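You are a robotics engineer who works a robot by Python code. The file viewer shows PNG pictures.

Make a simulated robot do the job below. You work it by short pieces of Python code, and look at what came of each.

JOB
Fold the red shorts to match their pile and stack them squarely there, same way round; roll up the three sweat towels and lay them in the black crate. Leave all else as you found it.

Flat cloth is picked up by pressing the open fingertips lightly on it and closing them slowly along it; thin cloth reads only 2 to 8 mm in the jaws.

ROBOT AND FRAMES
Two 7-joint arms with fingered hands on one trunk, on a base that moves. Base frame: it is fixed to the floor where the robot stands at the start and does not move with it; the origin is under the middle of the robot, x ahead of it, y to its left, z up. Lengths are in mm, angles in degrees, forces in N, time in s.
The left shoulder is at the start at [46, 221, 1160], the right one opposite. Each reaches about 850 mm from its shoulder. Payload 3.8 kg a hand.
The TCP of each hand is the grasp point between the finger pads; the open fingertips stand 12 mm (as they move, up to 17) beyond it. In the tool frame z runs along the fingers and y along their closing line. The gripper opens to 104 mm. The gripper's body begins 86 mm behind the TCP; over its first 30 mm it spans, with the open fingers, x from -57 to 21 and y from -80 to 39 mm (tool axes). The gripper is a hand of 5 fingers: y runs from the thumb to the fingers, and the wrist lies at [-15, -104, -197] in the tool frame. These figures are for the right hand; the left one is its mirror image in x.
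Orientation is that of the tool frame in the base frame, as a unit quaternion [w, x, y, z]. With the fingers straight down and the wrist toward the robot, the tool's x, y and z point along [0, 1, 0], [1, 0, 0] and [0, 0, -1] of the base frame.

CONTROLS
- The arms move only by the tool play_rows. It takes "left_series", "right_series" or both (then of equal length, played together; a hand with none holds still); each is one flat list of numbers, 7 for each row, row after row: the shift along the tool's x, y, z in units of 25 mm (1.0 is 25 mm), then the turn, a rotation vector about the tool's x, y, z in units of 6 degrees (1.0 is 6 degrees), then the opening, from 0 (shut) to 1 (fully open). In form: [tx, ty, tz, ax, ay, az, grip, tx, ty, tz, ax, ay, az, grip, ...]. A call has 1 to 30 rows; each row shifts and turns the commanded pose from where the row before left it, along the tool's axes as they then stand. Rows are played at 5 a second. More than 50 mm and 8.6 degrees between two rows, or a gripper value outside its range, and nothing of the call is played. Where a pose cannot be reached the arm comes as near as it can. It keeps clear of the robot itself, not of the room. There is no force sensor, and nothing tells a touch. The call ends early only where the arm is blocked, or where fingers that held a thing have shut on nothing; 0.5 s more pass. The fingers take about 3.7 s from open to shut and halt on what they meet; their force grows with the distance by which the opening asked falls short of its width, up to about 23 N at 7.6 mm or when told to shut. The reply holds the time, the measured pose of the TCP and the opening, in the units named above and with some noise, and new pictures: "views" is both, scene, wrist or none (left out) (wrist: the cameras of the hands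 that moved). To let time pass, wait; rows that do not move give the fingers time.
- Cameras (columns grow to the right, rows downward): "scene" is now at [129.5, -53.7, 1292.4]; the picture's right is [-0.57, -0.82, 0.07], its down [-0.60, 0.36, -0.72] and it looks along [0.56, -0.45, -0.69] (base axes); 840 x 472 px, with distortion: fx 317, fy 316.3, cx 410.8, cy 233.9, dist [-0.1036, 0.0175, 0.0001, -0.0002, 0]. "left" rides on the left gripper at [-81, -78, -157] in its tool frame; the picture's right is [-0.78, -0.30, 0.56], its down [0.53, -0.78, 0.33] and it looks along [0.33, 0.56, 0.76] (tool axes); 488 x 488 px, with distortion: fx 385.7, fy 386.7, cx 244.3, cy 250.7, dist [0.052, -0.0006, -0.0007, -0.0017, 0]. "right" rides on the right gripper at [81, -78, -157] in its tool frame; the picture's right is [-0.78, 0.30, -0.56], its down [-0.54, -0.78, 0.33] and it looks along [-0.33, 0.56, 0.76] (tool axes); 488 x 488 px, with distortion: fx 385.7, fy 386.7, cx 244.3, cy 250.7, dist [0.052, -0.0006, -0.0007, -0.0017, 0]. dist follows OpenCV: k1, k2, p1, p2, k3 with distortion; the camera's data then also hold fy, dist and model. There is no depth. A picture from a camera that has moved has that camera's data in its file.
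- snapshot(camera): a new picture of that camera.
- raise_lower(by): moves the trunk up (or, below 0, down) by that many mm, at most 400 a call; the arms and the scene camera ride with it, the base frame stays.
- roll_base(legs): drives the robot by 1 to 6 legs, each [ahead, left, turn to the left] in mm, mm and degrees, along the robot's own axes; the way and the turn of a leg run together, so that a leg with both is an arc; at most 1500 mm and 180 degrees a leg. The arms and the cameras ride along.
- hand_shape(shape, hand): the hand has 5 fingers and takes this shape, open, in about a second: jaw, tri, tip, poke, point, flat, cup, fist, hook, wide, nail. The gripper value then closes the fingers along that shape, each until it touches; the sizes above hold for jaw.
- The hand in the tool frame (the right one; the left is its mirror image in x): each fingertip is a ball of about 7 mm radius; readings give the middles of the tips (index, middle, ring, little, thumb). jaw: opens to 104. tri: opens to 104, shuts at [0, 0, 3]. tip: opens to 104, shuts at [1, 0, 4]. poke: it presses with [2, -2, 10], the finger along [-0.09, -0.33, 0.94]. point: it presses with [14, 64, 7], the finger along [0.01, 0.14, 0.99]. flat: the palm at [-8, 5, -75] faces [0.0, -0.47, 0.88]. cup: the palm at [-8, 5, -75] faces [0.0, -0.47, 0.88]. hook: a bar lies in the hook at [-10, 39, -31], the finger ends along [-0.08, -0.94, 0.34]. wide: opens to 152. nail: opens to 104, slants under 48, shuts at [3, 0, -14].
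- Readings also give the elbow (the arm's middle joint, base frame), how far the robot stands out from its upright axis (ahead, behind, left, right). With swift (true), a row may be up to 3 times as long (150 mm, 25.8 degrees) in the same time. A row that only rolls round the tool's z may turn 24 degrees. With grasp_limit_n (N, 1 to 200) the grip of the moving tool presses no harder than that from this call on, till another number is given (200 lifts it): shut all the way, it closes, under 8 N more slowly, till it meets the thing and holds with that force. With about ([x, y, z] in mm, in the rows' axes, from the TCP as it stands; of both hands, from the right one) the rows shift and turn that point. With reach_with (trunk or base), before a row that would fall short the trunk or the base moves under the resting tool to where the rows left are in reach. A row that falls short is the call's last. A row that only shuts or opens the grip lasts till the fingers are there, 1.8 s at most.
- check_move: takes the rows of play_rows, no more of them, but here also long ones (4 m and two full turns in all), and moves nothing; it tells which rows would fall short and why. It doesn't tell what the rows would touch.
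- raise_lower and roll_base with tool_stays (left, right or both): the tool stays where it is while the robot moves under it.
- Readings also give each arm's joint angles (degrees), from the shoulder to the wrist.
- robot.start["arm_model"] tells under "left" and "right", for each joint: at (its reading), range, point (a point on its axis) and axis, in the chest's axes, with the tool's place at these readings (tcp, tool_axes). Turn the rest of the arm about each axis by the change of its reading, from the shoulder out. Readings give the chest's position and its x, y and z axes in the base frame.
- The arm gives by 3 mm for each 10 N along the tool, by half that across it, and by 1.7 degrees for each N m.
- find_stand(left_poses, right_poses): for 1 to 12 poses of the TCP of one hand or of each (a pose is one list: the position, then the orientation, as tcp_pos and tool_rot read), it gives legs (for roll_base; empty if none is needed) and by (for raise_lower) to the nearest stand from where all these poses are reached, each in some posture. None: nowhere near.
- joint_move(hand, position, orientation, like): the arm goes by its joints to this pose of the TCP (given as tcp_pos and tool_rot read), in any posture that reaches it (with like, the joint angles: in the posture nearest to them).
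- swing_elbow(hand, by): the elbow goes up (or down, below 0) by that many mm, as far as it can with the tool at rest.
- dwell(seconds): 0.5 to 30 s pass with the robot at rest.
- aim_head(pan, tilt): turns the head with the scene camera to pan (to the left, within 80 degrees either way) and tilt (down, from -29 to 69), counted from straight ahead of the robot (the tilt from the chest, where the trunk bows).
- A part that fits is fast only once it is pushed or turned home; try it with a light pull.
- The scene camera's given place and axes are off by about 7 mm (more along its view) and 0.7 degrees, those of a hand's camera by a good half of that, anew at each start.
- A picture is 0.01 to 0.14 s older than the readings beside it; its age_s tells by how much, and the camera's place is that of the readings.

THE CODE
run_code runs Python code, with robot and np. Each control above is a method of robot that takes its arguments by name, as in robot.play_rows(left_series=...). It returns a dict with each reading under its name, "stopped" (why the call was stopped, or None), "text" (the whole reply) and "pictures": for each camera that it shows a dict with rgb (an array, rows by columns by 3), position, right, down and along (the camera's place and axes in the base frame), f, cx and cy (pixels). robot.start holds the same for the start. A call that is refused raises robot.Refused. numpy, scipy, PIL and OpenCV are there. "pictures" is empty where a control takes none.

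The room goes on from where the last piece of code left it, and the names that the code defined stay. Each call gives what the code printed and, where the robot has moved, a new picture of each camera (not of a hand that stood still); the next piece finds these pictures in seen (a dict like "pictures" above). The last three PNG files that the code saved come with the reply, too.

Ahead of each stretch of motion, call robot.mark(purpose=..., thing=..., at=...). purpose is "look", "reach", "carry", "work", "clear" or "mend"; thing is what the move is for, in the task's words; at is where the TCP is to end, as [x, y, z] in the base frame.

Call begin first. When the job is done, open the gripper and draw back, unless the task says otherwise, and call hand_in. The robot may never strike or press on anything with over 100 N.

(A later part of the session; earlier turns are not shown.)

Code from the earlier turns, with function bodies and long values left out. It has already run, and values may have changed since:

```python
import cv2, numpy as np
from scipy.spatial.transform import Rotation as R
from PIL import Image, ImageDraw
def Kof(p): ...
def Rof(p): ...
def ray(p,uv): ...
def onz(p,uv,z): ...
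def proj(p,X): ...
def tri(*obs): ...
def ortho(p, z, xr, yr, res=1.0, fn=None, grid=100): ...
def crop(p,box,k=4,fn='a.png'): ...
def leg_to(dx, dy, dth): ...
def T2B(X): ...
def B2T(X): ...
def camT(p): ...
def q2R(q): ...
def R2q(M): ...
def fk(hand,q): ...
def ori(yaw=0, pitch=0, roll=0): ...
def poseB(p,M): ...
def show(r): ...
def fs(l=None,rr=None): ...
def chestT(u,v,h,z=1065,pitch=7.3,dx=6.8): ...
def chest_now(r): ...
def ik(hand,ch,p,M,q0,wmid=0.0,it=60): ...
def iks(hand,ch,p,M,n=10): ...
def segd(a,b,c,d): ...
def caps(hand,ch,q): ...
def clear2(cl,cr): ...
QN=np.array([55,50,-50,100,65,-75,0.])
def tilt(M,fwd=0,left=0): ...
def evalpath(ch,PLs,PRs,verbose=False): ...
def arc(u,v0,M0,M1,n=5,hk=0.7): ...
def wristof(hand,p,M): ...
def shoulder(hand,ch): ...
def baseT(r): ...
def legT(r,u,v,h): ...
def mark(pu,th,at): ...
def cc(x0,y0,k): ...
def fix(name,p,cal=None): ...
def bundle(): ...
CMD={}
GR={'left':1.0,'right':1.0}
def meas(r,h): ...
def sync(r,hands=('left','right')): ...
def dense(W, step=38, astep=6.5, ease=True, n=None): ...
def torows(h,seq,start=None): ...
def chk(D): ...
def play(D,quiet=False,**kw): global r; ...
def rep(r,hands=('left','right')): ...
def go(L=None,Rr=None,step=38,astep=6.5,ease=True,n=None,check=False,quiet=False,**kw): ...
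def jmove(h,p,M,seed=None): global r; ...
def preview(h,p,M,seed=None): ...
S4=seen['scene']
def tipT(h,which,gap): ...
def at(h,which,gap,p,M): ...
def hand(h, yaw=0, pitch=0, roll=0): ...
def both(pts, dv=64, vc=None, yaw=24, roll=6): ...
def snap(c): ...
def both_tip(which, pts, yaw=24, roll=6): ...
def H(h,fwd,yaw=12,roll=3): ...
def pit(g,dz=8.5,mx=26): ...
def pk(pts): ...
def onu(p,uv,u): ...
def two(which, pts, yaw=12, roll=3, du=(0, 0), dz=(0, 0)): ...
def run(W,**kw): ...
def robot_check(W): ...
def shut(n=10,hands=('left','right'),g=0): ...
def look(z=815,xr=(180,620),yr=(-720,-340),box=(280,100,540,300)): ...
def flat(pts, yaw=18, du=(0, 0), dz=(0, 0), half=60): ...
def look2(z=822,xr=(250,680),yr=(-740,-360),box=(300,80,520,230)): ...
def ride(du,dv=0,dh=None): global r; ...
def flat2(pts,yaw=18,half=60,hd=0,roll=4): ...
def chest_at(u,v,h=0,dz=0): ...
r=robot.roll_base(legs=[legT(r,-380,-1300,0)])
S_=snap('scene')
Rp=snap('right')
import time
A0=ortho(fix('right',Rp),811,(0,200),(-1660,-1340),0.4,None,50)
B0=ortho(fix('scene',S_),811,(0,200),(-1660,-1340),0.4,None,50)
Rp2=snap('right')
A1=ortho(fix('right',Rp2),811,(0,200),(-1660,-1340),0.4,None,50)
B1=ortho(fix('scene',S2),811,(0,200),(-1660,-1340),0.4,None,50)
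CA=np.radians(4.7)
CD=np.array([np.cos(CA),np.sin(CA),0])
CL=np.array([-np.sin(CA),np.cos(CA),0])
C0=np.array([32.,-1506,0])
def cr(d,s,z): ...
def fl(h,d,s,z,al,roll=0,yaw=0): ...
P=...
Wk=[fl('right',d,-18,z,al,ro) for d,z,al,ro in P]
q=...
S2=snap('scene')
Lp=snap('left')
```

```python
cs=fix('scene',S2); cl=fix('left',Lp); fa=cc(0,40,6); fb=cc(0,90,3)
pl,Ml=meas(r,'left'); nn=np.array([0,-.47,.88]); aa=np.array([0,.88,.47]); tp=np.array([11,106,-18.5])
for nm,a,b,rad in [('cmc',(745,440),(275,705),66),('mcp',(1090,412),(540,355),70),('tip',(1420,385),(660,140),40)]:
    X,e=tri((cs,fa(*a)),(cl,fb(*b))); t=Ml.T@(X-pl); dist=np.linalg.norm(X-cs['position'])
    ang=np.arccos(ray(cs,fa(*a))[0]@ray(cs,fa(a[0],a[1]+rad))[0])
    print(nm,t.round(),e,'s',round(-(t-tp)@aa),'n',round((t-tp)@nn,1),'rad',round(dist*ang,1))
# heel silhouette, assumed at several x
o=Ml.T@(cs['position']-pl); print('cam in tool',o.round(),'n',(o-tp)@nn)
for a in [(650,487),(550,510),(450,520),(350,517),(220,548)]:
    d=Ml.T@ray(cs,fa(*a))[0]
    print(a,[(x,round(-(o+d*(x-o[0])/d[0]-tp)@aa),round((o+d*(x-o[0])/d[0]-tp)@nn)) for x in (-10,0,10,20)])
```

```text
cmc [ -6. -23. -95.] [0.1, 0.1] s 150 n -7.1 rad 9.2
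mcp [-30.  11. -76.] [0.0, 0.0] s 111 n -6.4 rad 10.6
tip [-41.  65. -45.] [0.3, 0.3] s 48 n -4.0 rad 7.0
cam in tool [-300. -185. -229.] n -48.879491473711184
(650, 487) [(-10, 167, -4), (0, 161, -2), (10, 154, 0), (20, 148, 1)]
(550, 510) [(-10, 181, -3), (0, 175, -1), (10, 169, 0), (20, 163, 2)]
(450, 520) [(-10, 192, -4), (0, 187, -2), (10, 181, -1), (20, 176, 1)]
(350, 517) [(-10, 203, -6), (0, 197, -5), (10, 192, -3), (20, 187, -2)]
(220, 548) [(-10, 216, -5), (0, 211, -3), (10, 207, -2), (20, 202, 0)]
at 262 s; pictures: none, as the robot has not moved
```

```python
P=[(36,885,62,0),(27,843,66,0),(39,839,62,0),(51,834.5,55,0),(82,822.5,44,2),(121,817.5,31,3)]
Wk=[fl('right',d,-20,z,al,ro) for d,z,al,ro in P]
mark('mend','purple sweat towel roll',Wk[-1][0])
if robot_check(dict(Rr=Wk)):
    r=robot.hand_shape(shape='flat',hand='right'); GR['right']=1.0
    go(Rr=Wk[:2],quiet=True)
    go(Rr=Wk[2:],step=12,astep=4)
S_=snap('scene'); crop(S_,(420,100,720,310),5,'a.png')
Rp=snap('right'); ortho(fix('right',Rp),820,(-20,230),(-1680,-1330),0.35,'b.png',50)
```

```text
right [   46.3 -1510.3   804.7] dev [-0.6  0.1 -0.4] ang 0.4 gap 96.1 q [74, 85, -68, 143, 53, -66, 62] elb [ -243. -1804.  1029.] tips [[11.8, 95.9, -25.5], [-10.8, 105.7, -18.7], [40.9, 56.5, -46.4]]
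t 267.6 chest z 1057.0
at 268 s; pictures: scene, right, a.png, b.png
```

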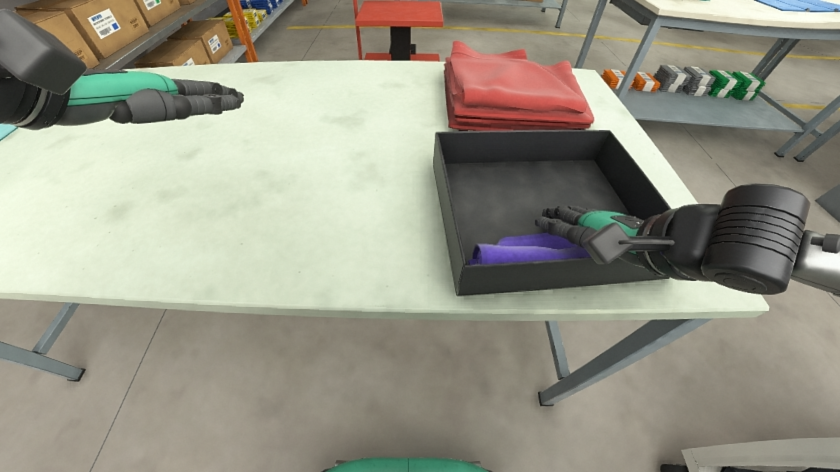

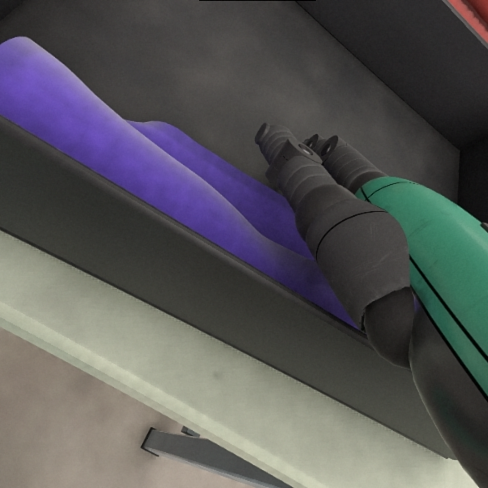

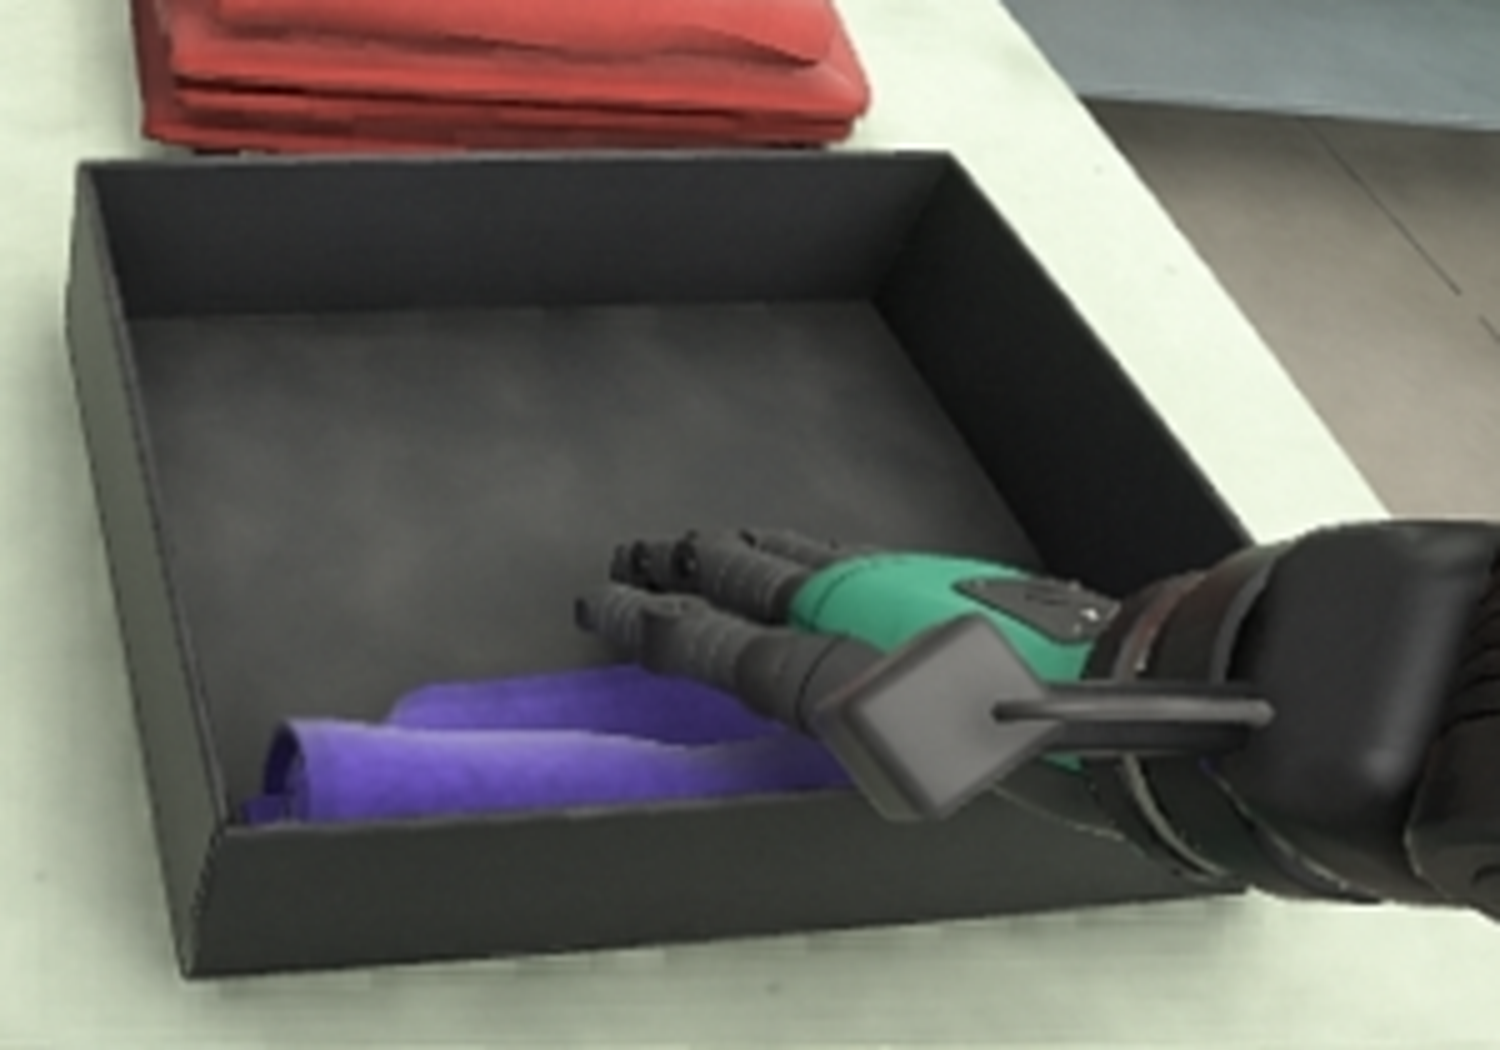

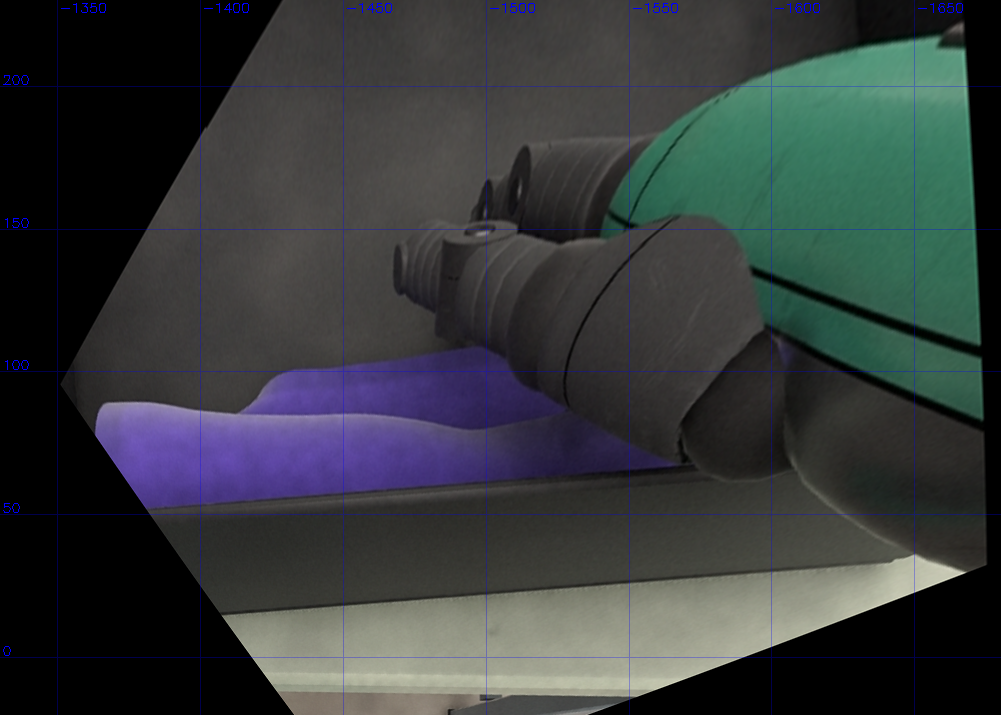

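```python
cs=fix('scene',S_); print(cs['position'])
for uv in [(682,450),(839,438),(668,467),(816,199),(545,403)]:
    print(uv,[onz(cs,uv,z).round().tolist() for z in (0,150,400,700)])
print([k for k in r.keys()])
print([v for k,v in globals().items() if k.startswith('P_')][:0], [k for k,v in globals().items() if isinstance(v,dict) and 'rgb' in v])
```

```text
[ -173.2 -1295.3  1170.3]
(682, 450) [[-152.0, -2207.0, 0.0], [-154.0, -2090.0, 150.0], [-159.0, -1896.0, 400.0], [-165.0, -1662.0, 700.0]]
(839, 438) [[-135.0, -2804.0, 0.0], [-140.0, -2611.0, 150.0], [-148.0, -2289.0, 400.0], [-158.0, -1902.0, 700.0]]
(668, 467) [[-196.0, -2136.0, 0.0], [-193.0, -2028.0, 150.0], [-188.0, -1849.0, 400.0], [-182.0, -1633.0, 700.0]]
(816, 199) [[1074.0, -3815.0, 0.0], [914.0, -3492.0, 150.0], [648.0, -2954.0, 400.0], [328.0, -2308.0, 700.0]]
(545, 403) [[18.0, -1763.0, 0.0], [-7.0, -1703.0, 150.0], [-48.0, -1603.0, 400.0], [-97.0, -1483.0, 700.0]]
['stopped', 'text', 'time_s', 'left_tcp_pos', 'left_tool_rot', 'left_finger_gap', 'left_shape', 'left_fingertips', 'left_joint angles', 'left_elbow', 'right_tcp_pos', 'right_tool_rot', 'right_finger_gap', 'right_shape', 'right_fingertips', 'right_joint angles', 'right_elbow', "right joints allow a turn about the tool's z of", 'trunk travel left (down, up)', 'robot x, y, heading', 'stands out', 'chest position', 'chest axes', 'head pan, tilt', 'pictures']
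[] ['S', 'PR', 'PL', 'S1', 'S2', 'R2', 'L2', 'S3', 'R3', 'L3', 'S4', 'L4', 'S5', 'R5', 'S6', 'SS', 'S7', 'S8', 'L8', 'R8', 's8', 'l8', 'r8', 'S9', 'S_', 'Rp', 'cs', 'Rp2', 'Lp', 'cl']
at 268 s; pictures: none, as the robot has not moved
```

```python
for k in ['S','S1','S3','S4','S5','S6','SS','S7','S8','S9']:
    p=fix('scene',globals()[k]); print(k,p['position'].round(),np.round(p['along'],2))
ims=[globals()[k]['rgb'] for k in ['S','S1','S3','S4','S5','S6']]
Image.fromarray(np.vstack([np.hstack(ims[0:2]),np.hstack(ims[2:4]),np.hstack(ims[4:6])])).save('a.png')
print(r['stands out'])
```

```text
S [-132.  255. 1299.] [ 0.3 -0.6 -0.7]
S1 [-200.  241. 1311.] [-0.2 -0.8 -0.6]
S3 [  -88. -1066.  1297.] [ 0.5 -0.5 -0.7]
S4 [  -39. -1096.  1168.] [ 0.4 -0.4 -0.8]
S5 [  -14. -1042.  1175.] [ 0.7  0.  -0.8]
S6 [  -46. -1083.  1176.] [ 0.5  0.4 -0.8]
SS [-804. -963. 1198.] [ 0.7 -0.3 -0.6]
S7 [   -7. -1440.  1192.] [ 0.8 -0.  -0.6]
S8 [   -7. -1440.  1191.] [ 0.8 -0.  -0.6]
S9 [ -53. -545. 1172.] [ 0.6 -0.  -0.8]
[580.0, 360.0, 580.0, 580.0]
at 268 s; pictures: a.png
```

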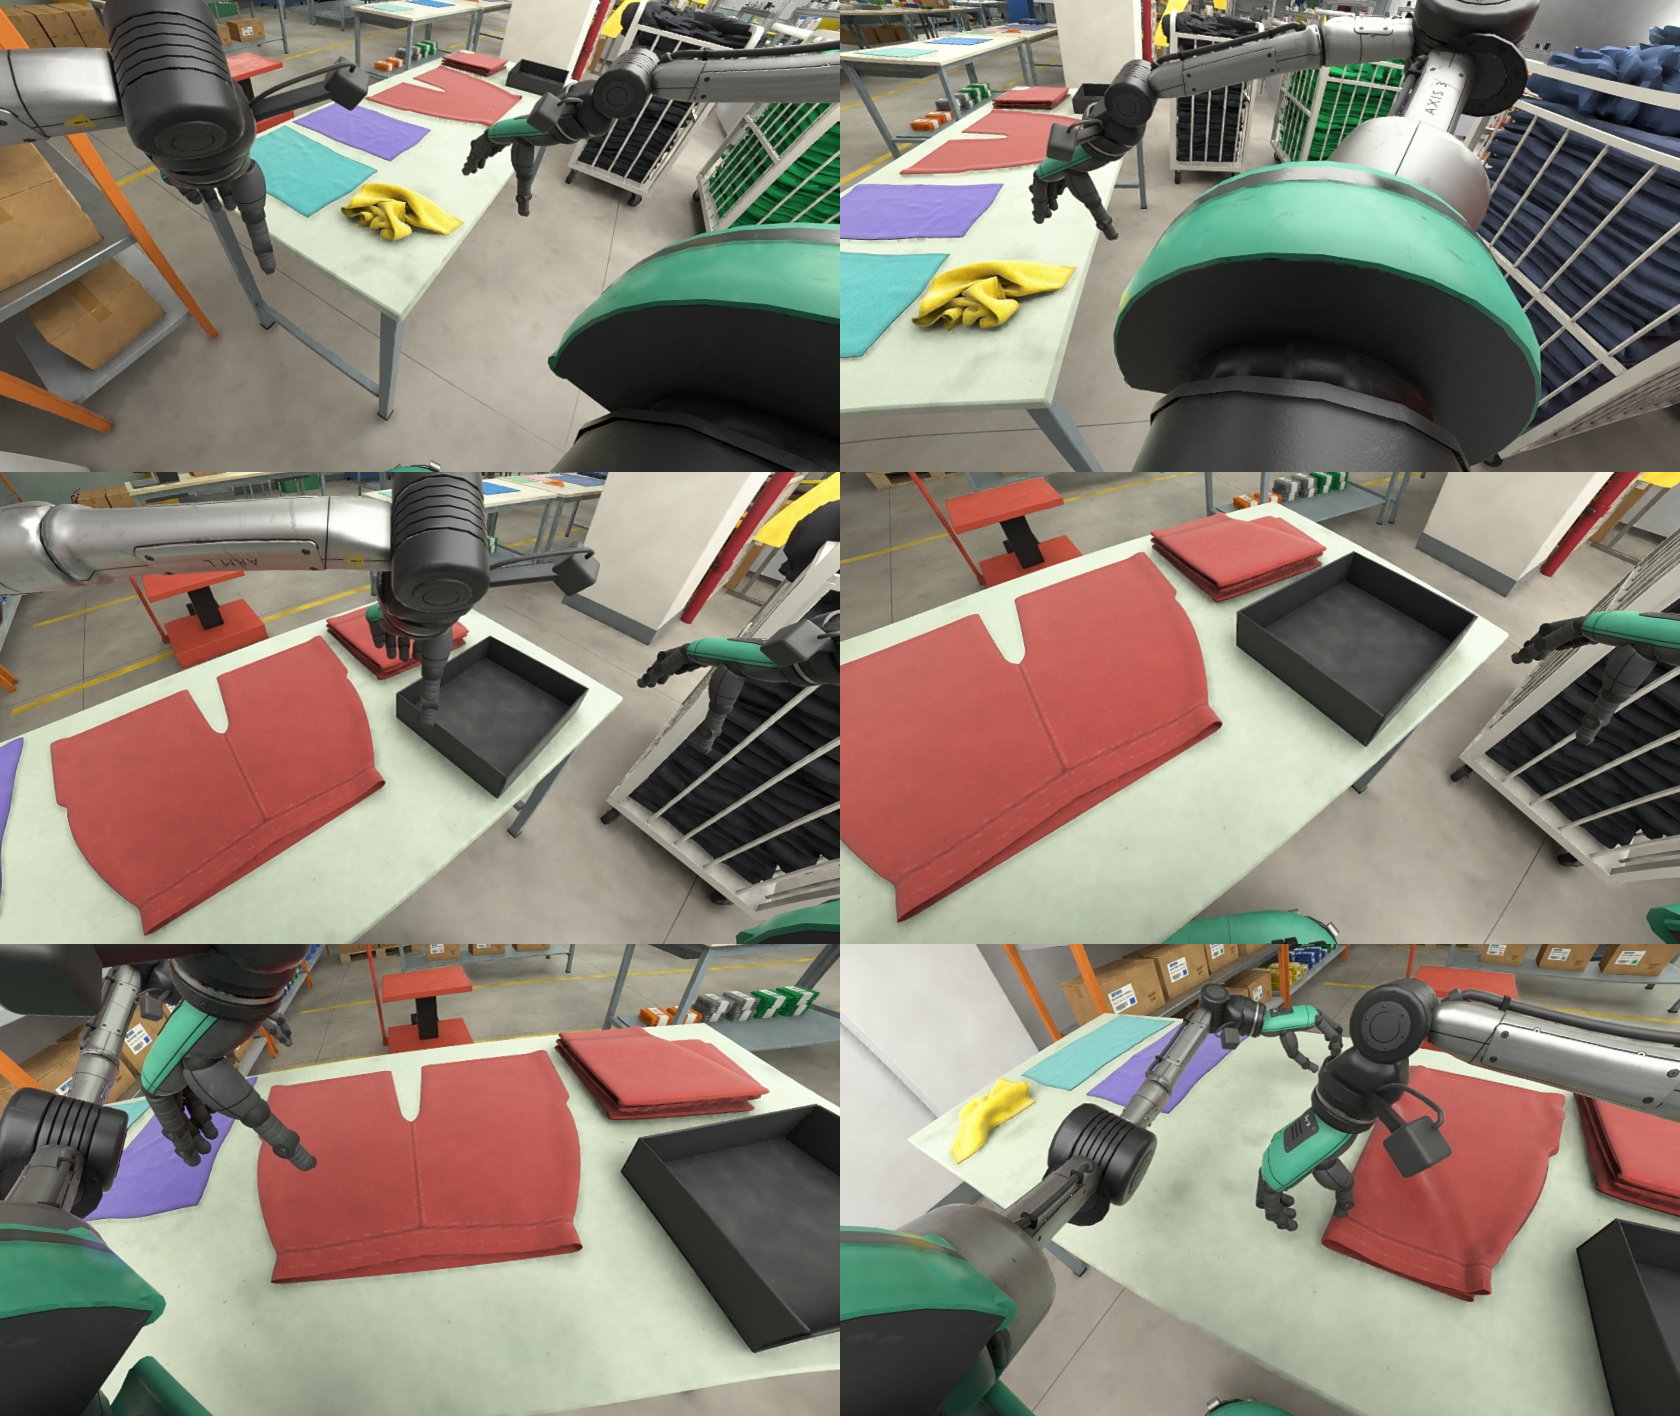

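```python
c4=fix('scene',S4); print(onz(c4,(620,283),150),onz(c4,(770,413),150))
Rc=R.from_euler('z',4.7,degrees=True).as_matrix()
def tc(which,pts,half=81,s0=2,yaw=13,roll=3,dz=(0,0),dd=(0,0)):
    # crate frame: (d from the near wall, z, pitch, gap) of the named tip
    L=[];Rr=[]
    for d,z,f,g in pts:
        for h,lst,sg,i in (('left',L,1,0),('right',Rr,-1,1)):
            M=Rc@H(h,f,yaw,roll); p=cr(d+dd[i],s0+sg*half,z+dz[i])
            if which=='tcp': lst.append((p,M,g))
            else:
                w=at(h,which,g,p,M); w0=w[0]+CL*((p-w[0])@CL); lst.append((w0,M,g))
    return dict(L=L,Rr=Rr)
P=[(22,880,-42,85),(17,834,-42,85),(40,833,-43,85),(62,831,-45,85),(78,823,-45,70),(80,820,-32,50),(80,820,-15,42),(76,821,-15,18)]
Wk=tc('mid',P)
def rel(p): p=np.array(p)-C0; return np.array([p@CD,p@CL,p[2]]).round()
for (p,M,g) in Wk['Rr']:
    print('tcp',rel(p),'thumb',rel(p+M@tipT('right','thumb',g)),'idx',rel(p+M@[6,g/2+7,3.9]),'ring',rel(p+M@[-28,g/2+8,0]),'cam',rel(p+M@[81,-78,-157]))
ch=chest_at(-400,-1400,0)
for h,k in (('left','L'),('right','Rr')):
    q=QN.copy()
    for w in Wk[k]:
        q,e,el,wr=ik(h,ch,w[0],w[1],q,0.15); print(h,q.round(),round(e,1),el.round())
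```

```text
[ -152.6 -2102.9   150. ] [ -764.7 -2090.8   150. ]
tcp [-12. -79. 916.] thumb [-49. -90. 946.] idx [ 21. -62. 882.] ring [ 29. -95. 877.] cam [  28.  -26. 1097.]
tcp [-17. -79. 870.] thumb [-54. -90. 900.] idx [ 16. -62. 836.] ring [ 24. -95. 831.] cam [  23.  -26. 1051.]
tcp [  7. -79. 869.] thumb [-30. -90. 900.] idx [ 39. -62. 835.] ring [ 47. -95. 830.] cam [  49.  -26. 1050.]
tcp [ 30. -79. 868.] thumb [ -6. -90. 900.] idx [ 61. -62. 833.] ring [ 69. -95. 828.] cam [  79.  -26. 1047.]
tcp [ 52. -79. 855.] thumb [ 20. -88. 882.] idx [ 77. -64. 825.] ring [ 85. -97. 820.] cam [ 100.  -26. 1034.]
tcp [ 55. -79. 840.] thumb [ 27. -86. 854.] idx [ 79. -66. 821.] ring [ 87. -99. 819.] cam [  62.  -26. 1026.]
tcp [ 54. -79. 831.] thumb [ 27. -85. 835.] idx [ 78. -67. 821.] ring [  87. -100.  821.] cam [   7.  -26. 1011.]
tcp [ 61. -79. 829.] thumb [ 46. -82. 830.] idx [ 74. -69. 822.] ring [  83. -102.  822.] cam [  14.  -26. 1008.]
left [106.  28. -78. 102. 101. -93.  72.] 0.0 [  -45. -1071.  1055.]
left [101.  29. -80. 104.  96. -89.  72.] 0.0 [  -48. -1066.  1032.]
left [101.  27. -80.  98.  96. -91.  68.] 0.0 [  -45. -1074.  1030.]
left [100.  25. -79.  91.  97. -92.  63.] 0.0 [  -41. -1085.  1027.]
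left [ 98.  23. -79.  85.  95. -92.  59.] 0.0 [  -38. -1094.  1019.]
left [ 98.  27. -80.  97.  84. -87.  65.] 0.0 [  -45. -1075.  1018.]
left [ 97.  30. -81. 111.  65. -84.  74.] 0.0 [  -53. -1058.  1011.]
left [ 96.  30. -81. 110.  65. -84.  73.] 0.0 [  -53. -1060.  1008.]
right [ 101.   57.  -72.  107.  104. -101.   40.] 0.0 [ -135. -1853.  1042.]
right [ 96.  59. -73. 110. 100. -96.  39.] 0.0 [ -144. -1859.  1026.]
right [ 97.  55. -75. 103. 100. -97.  37.] 0.0 [ -128. -1846.  1027.]
right [ 98.  50. -76.  95. 100. -99.  34.] 0.0 [ -110. -1830.  1027.]
right [ 97.  47. -76.  90.  98. -98.  31.] 0.0 [  -99. -1817.  1022.]
right [ 92.  54. -72. 102.  89. -89.  33.] 0.0 [ -125. -1841.  1011.]
right [ 83.  63. -65. 118.  75. -77.  37.] 0.0 [ -167. -1870.   998.]
right [ 82.  61. -64. 116.  74. -78.  36.] 0.0 [ -163. -1867.   994.]
at 268 s; pictures: none, as the robot has not moved
```

```python
mark('mend','purple sweat towel roll',cr(22,-80,880))
p0,M0=CMD['right']
w=Wk['Rr'][0]
run(dict(Rr=[(p0+[5,0,45],tilt(M0,-6),104),(np.array([50,-1480,945.]),Rc@H('right',-32,13,3),104)]))
r=robot.hand_shape(shape='jaw',hand='right'); r=robot.hand_shape(shape='jaw',hand='left'); GR['left']=GR['right']=1.0
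r=robot.roll_base(legs=[legT(r,-400,-1400,0)]); sync(r); show(r)
S_=snap('scene'); crop(S_,(340,100,640,310),5,'a.png')
cs=fix('scene',S_); ortho(cs,875,(-50,400),(-1750,-1250),0.5,'b.png',50)
```

```text
right [   49.7 -1480.4   945. ] dev [-0.3 -0.4  0. ] ang 0.2 gap 96.1 q [94, 59, -58, 114, 98, -103, 41] elb [ -124. -1752.  1031.] tips [[11.8, 95.9, -25.5], [-10.8, 105.7, -18.7], [40.9, 56.5, -46.4]]
t 269.4 chest z 1057.4
left [   67.7 -1160.1   949.3] gap 96.8 z [  7.9  -5.4 -99.5] y [ 97.4 -21.    8.9] q [111.5, 87.1, -77.9, 135.0, 79.0, -68.0, 40.0] elb [-275.5 -890.5 1058.1]
right [   27.7 -1587.9   944.7] gap 94.7 z [-54.1   1.  -84.1] y [ 80.6  29.2 -51.5] q [94.4, 59.4, -57.7, 113.9, 98.2, -102.8, 41.5] elb [ -147.2 -1861.6  1031.2]
base [ -404.7 -1401.4] 0.1 chest [ -356.5 -1400.9  1057.4] pitch 15.2 trunk [-137.0, 319.0] t 273.7 stopped None
at 275 s; pictures: scene, right, left, a.png, b.png
```

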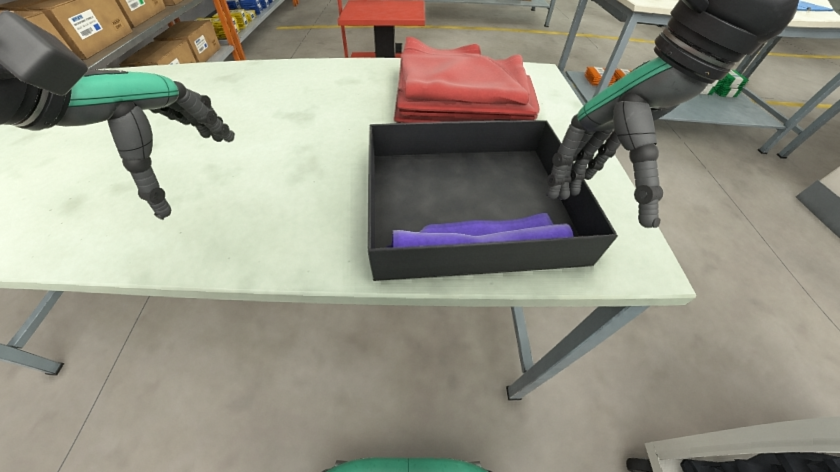

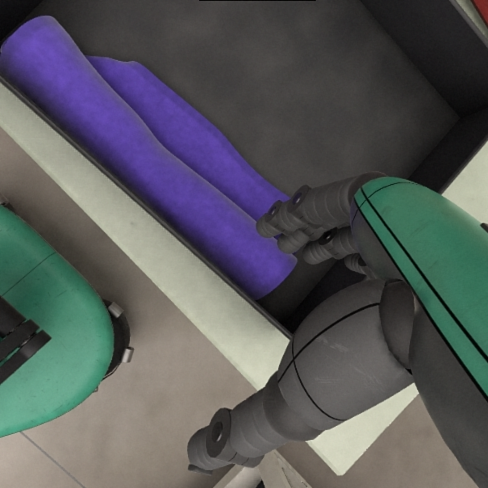

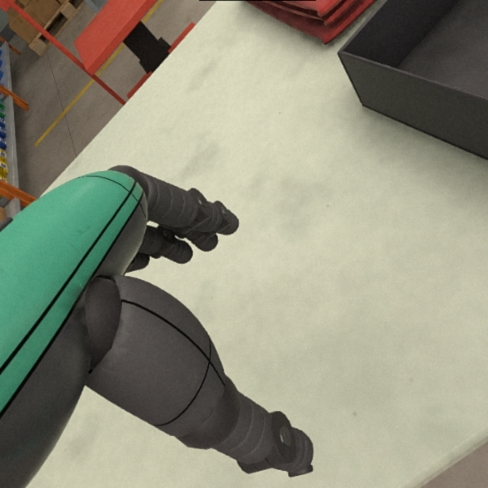

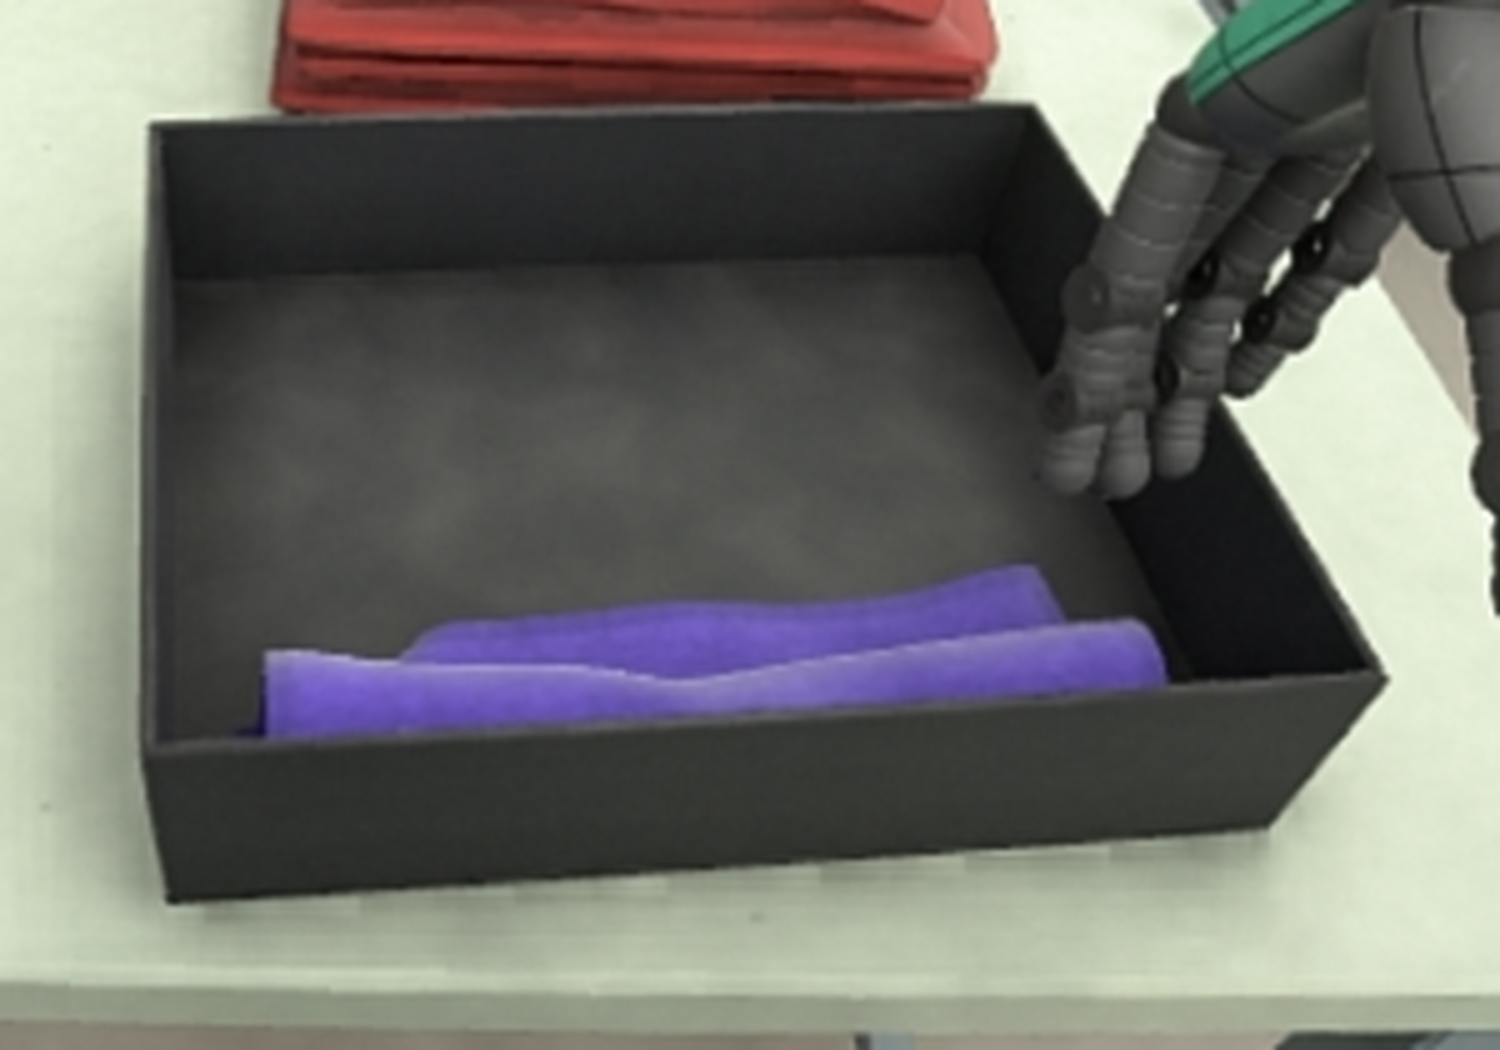

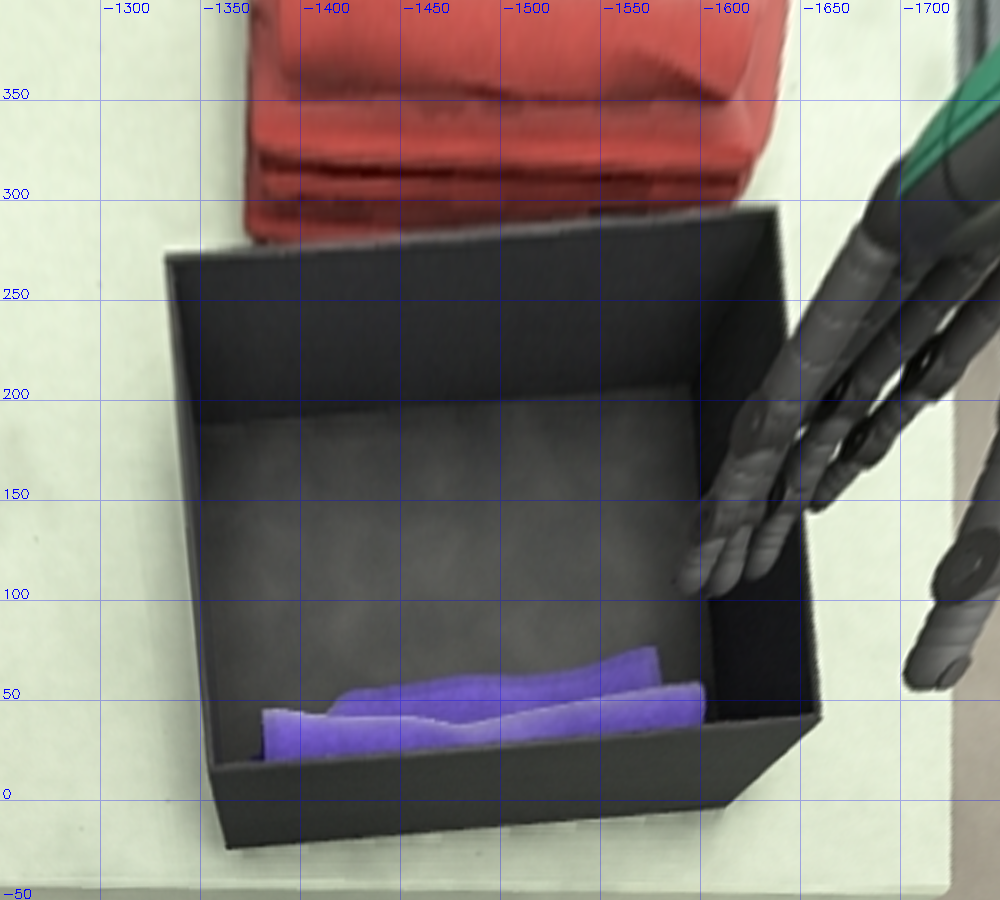

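```python
A=tc('mid',[(40,905,-34,90),(20,878,-42,85),(17,838,-42,85)],dz=(0,1.5))
B=tc('mid',[(40,836,-43,85),(62,833,-45,85),(78,825,-45,72)],dz=(0,1.5))
mark('mend','purple sweat towel roll',B['Rr'][-1][0])
if robot_check(dict(L=A['L']+B['L'],Rr=A['Rr']+B['Rr'])):
    go(**A,quiet=True); go(**B,step=11)
def lookc(z=822,xr=(0,220),yr=(-1680,-1330)):
    S_=snap('scene'); crop(S_,(340,100,640,310),5,'a.png')
    a=ortho(fix('left',snap('left')),z,xr,yr,0.4,None,50); b=ortho(fix('right',snap('right')),z,xr,yr,0.4,None,50)
    Image.fromarray(np.hstack([a,b])).save('b.png')
lookc()
```

```text
left [   73.9 -1420.1   862.2] dev [-2.  -1.   4.4] ang 0.4 gap 69.5 q [102, 23, -83, 85, 99, -90, 59] elb [  -39. -1092.  1038.] tips [[-6.6, 42.1, 3.7], [11.4, 39.2, 3.4], [0.3, -44.5, 2.6]]
right [   87.6 -1580.4   863.5] dev [-1.5  0.2  4.2] ang 0.6 gap 67.7 q [90, 46, -66, 90, 93, -103, 31] elb [  -99. -1812.  1001.] tips [[5.7, 40.8, 3.7], [-11.5, 39.0, 3.6], [0.0, -44.2, 2.8]]
t 281.5 chest z 1057.9
at 281 s; pictures: scene, right, left, a.png, b.png
```

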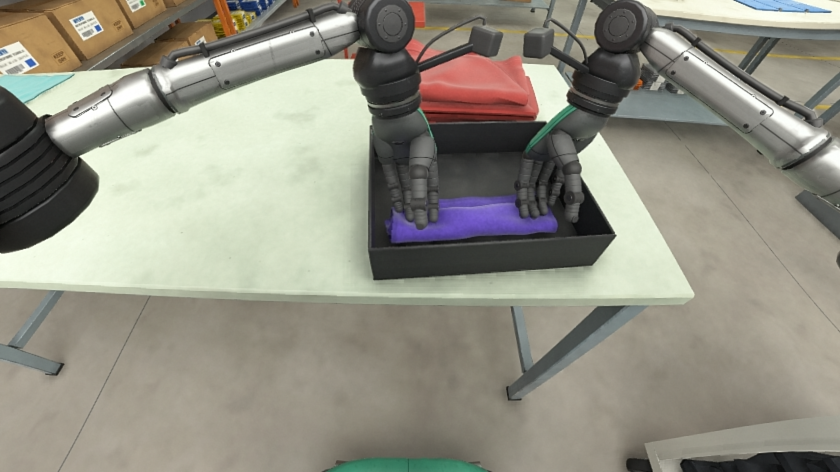

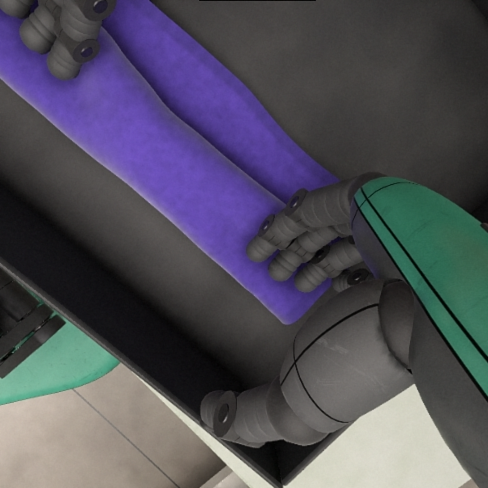

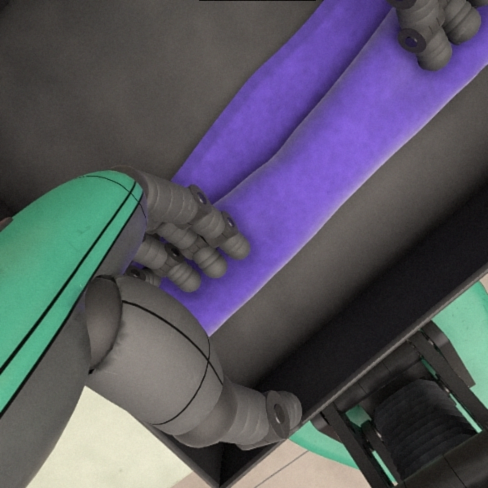

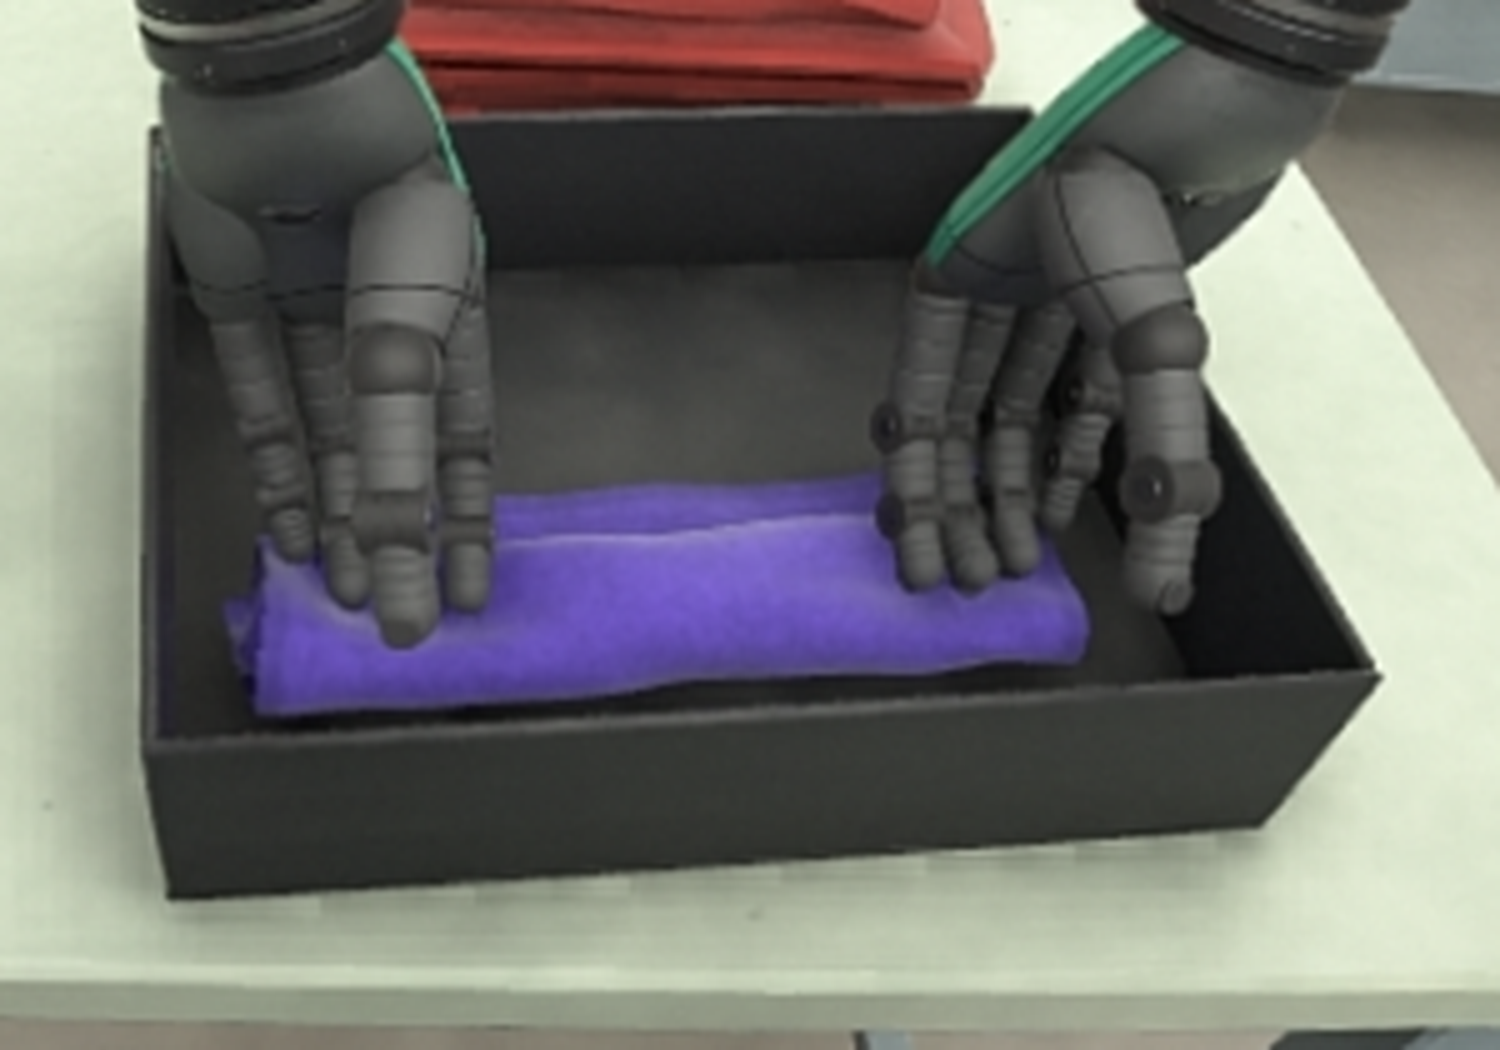

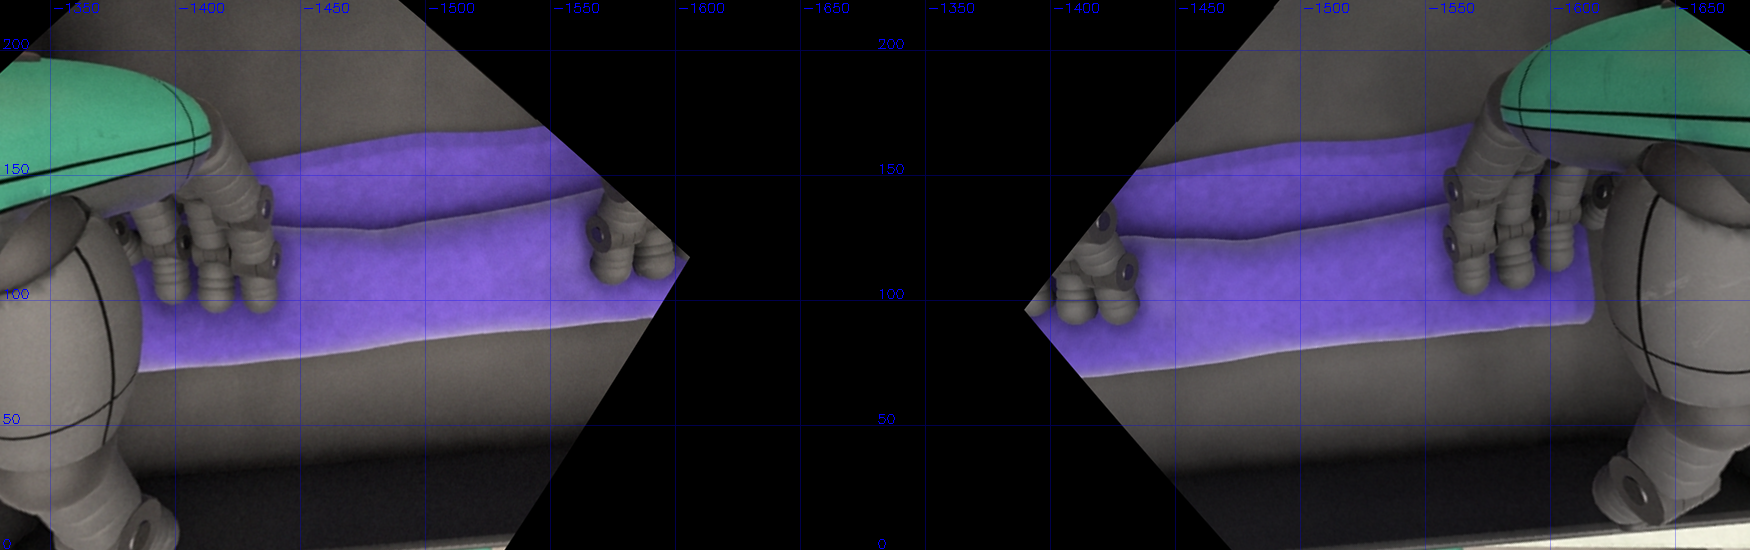

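```python
A=tc('mid',[(95,833,-36,72),(115,835,-15,70),(134,842,4,64),(142,842,19,54)],dz=(0,0.5))
B=tc('thumb',[(86,816.5,26,38),(95,816.5,29,20)])
for (p,M,g) in A['Rr']+B['Rr']: print('tcp',rel(p),'thumb',rel(p+M@tipT('right','thumb',g)),'mid',rel(p+M@tipT('right','mid',g)),'heel',rel(p+M@[-10,-80,-116]),'cam',rel(p+M@[81,-78,-157]))
W=dict(L=A['L']+B['L'],Rr=A['Rr']+B['Rr'])
mark('mend','purple sweat towel roll',W['Rr'][-1][0])
print(robot_check(W))
```

```text
tcp [ 63. -79. 862.] thumb [ 27. -89. 884.] mid [ 95. -72. 834.] heel [  71. -113.  999.] cam [  83.  -26. 1046.]
tcp [ 76. -79. 850.] thumb [ 36. -88. 858.] mid [115. -72. 836.] heel [  34. -113.  981.] cam [  28.  -26. 1030.]
tcp [ 95. -79. 844.] thumb [ 58. -88. 838.] mid [134. -72. 842.] heel [  13. -113.  954.] cam [ -8. -26. 998.]
tcp [109. -79. 835.] thumb [ 79. -86. 822.] mid [142. -74. 842.] heel [   1. -113.  920.] cam [-31. -26. 958.]
tcp [107. -79. 830.] thumb [ 86. -85. 816.] mid [132. -75. 838.] heel [ -10. -113.  901.] cam [-46. -26. 935.]
tcp [108. -79. 827.] thumb [ 95. -83. 816.] mid [125. -77. 832.] heel [ -13. -113.  892.] cam [-51. -26. 923.]
True
at 281 s; pictures: scene
```

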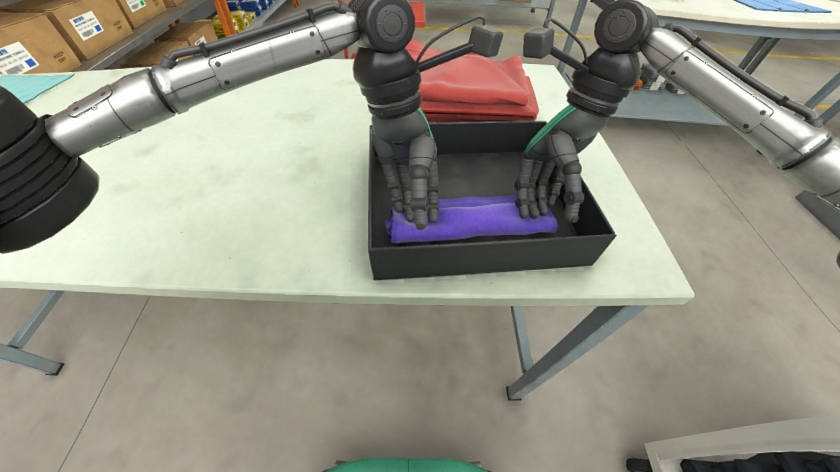

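```python
go(**A,step=14)
lookc(xr=(40,260))
```

```text
left [  133.8 -1415.2   836.2] dev [ 0.1 -0.9  1.3] ang 0.1 gap 54.0 q [107, 30, -102, 121, 29, -78, 93] elb [  -53. -1057.  1052.] tips [[-6.2, 34.3, 3.5], [10.7, 34.3, 4.0], [0.5, -35.4, 2.5]]
right [  146.7 -1576.2   836.1] dev [-0.3 -0.4  0.7] ang 0.1 gap 52.9 q [70, 71, -63, 129, 36, -51, 52] elb [ -213. -1891.   990.] tips [[5.8, 34.2, 4.0], [-11.4, 33.5, 4.3], [-0.1, -33.7, 2.8]]
t 284.4 chest z 1058.4
at 284 s; pictures: scene, right, left, a.png, b.png
```

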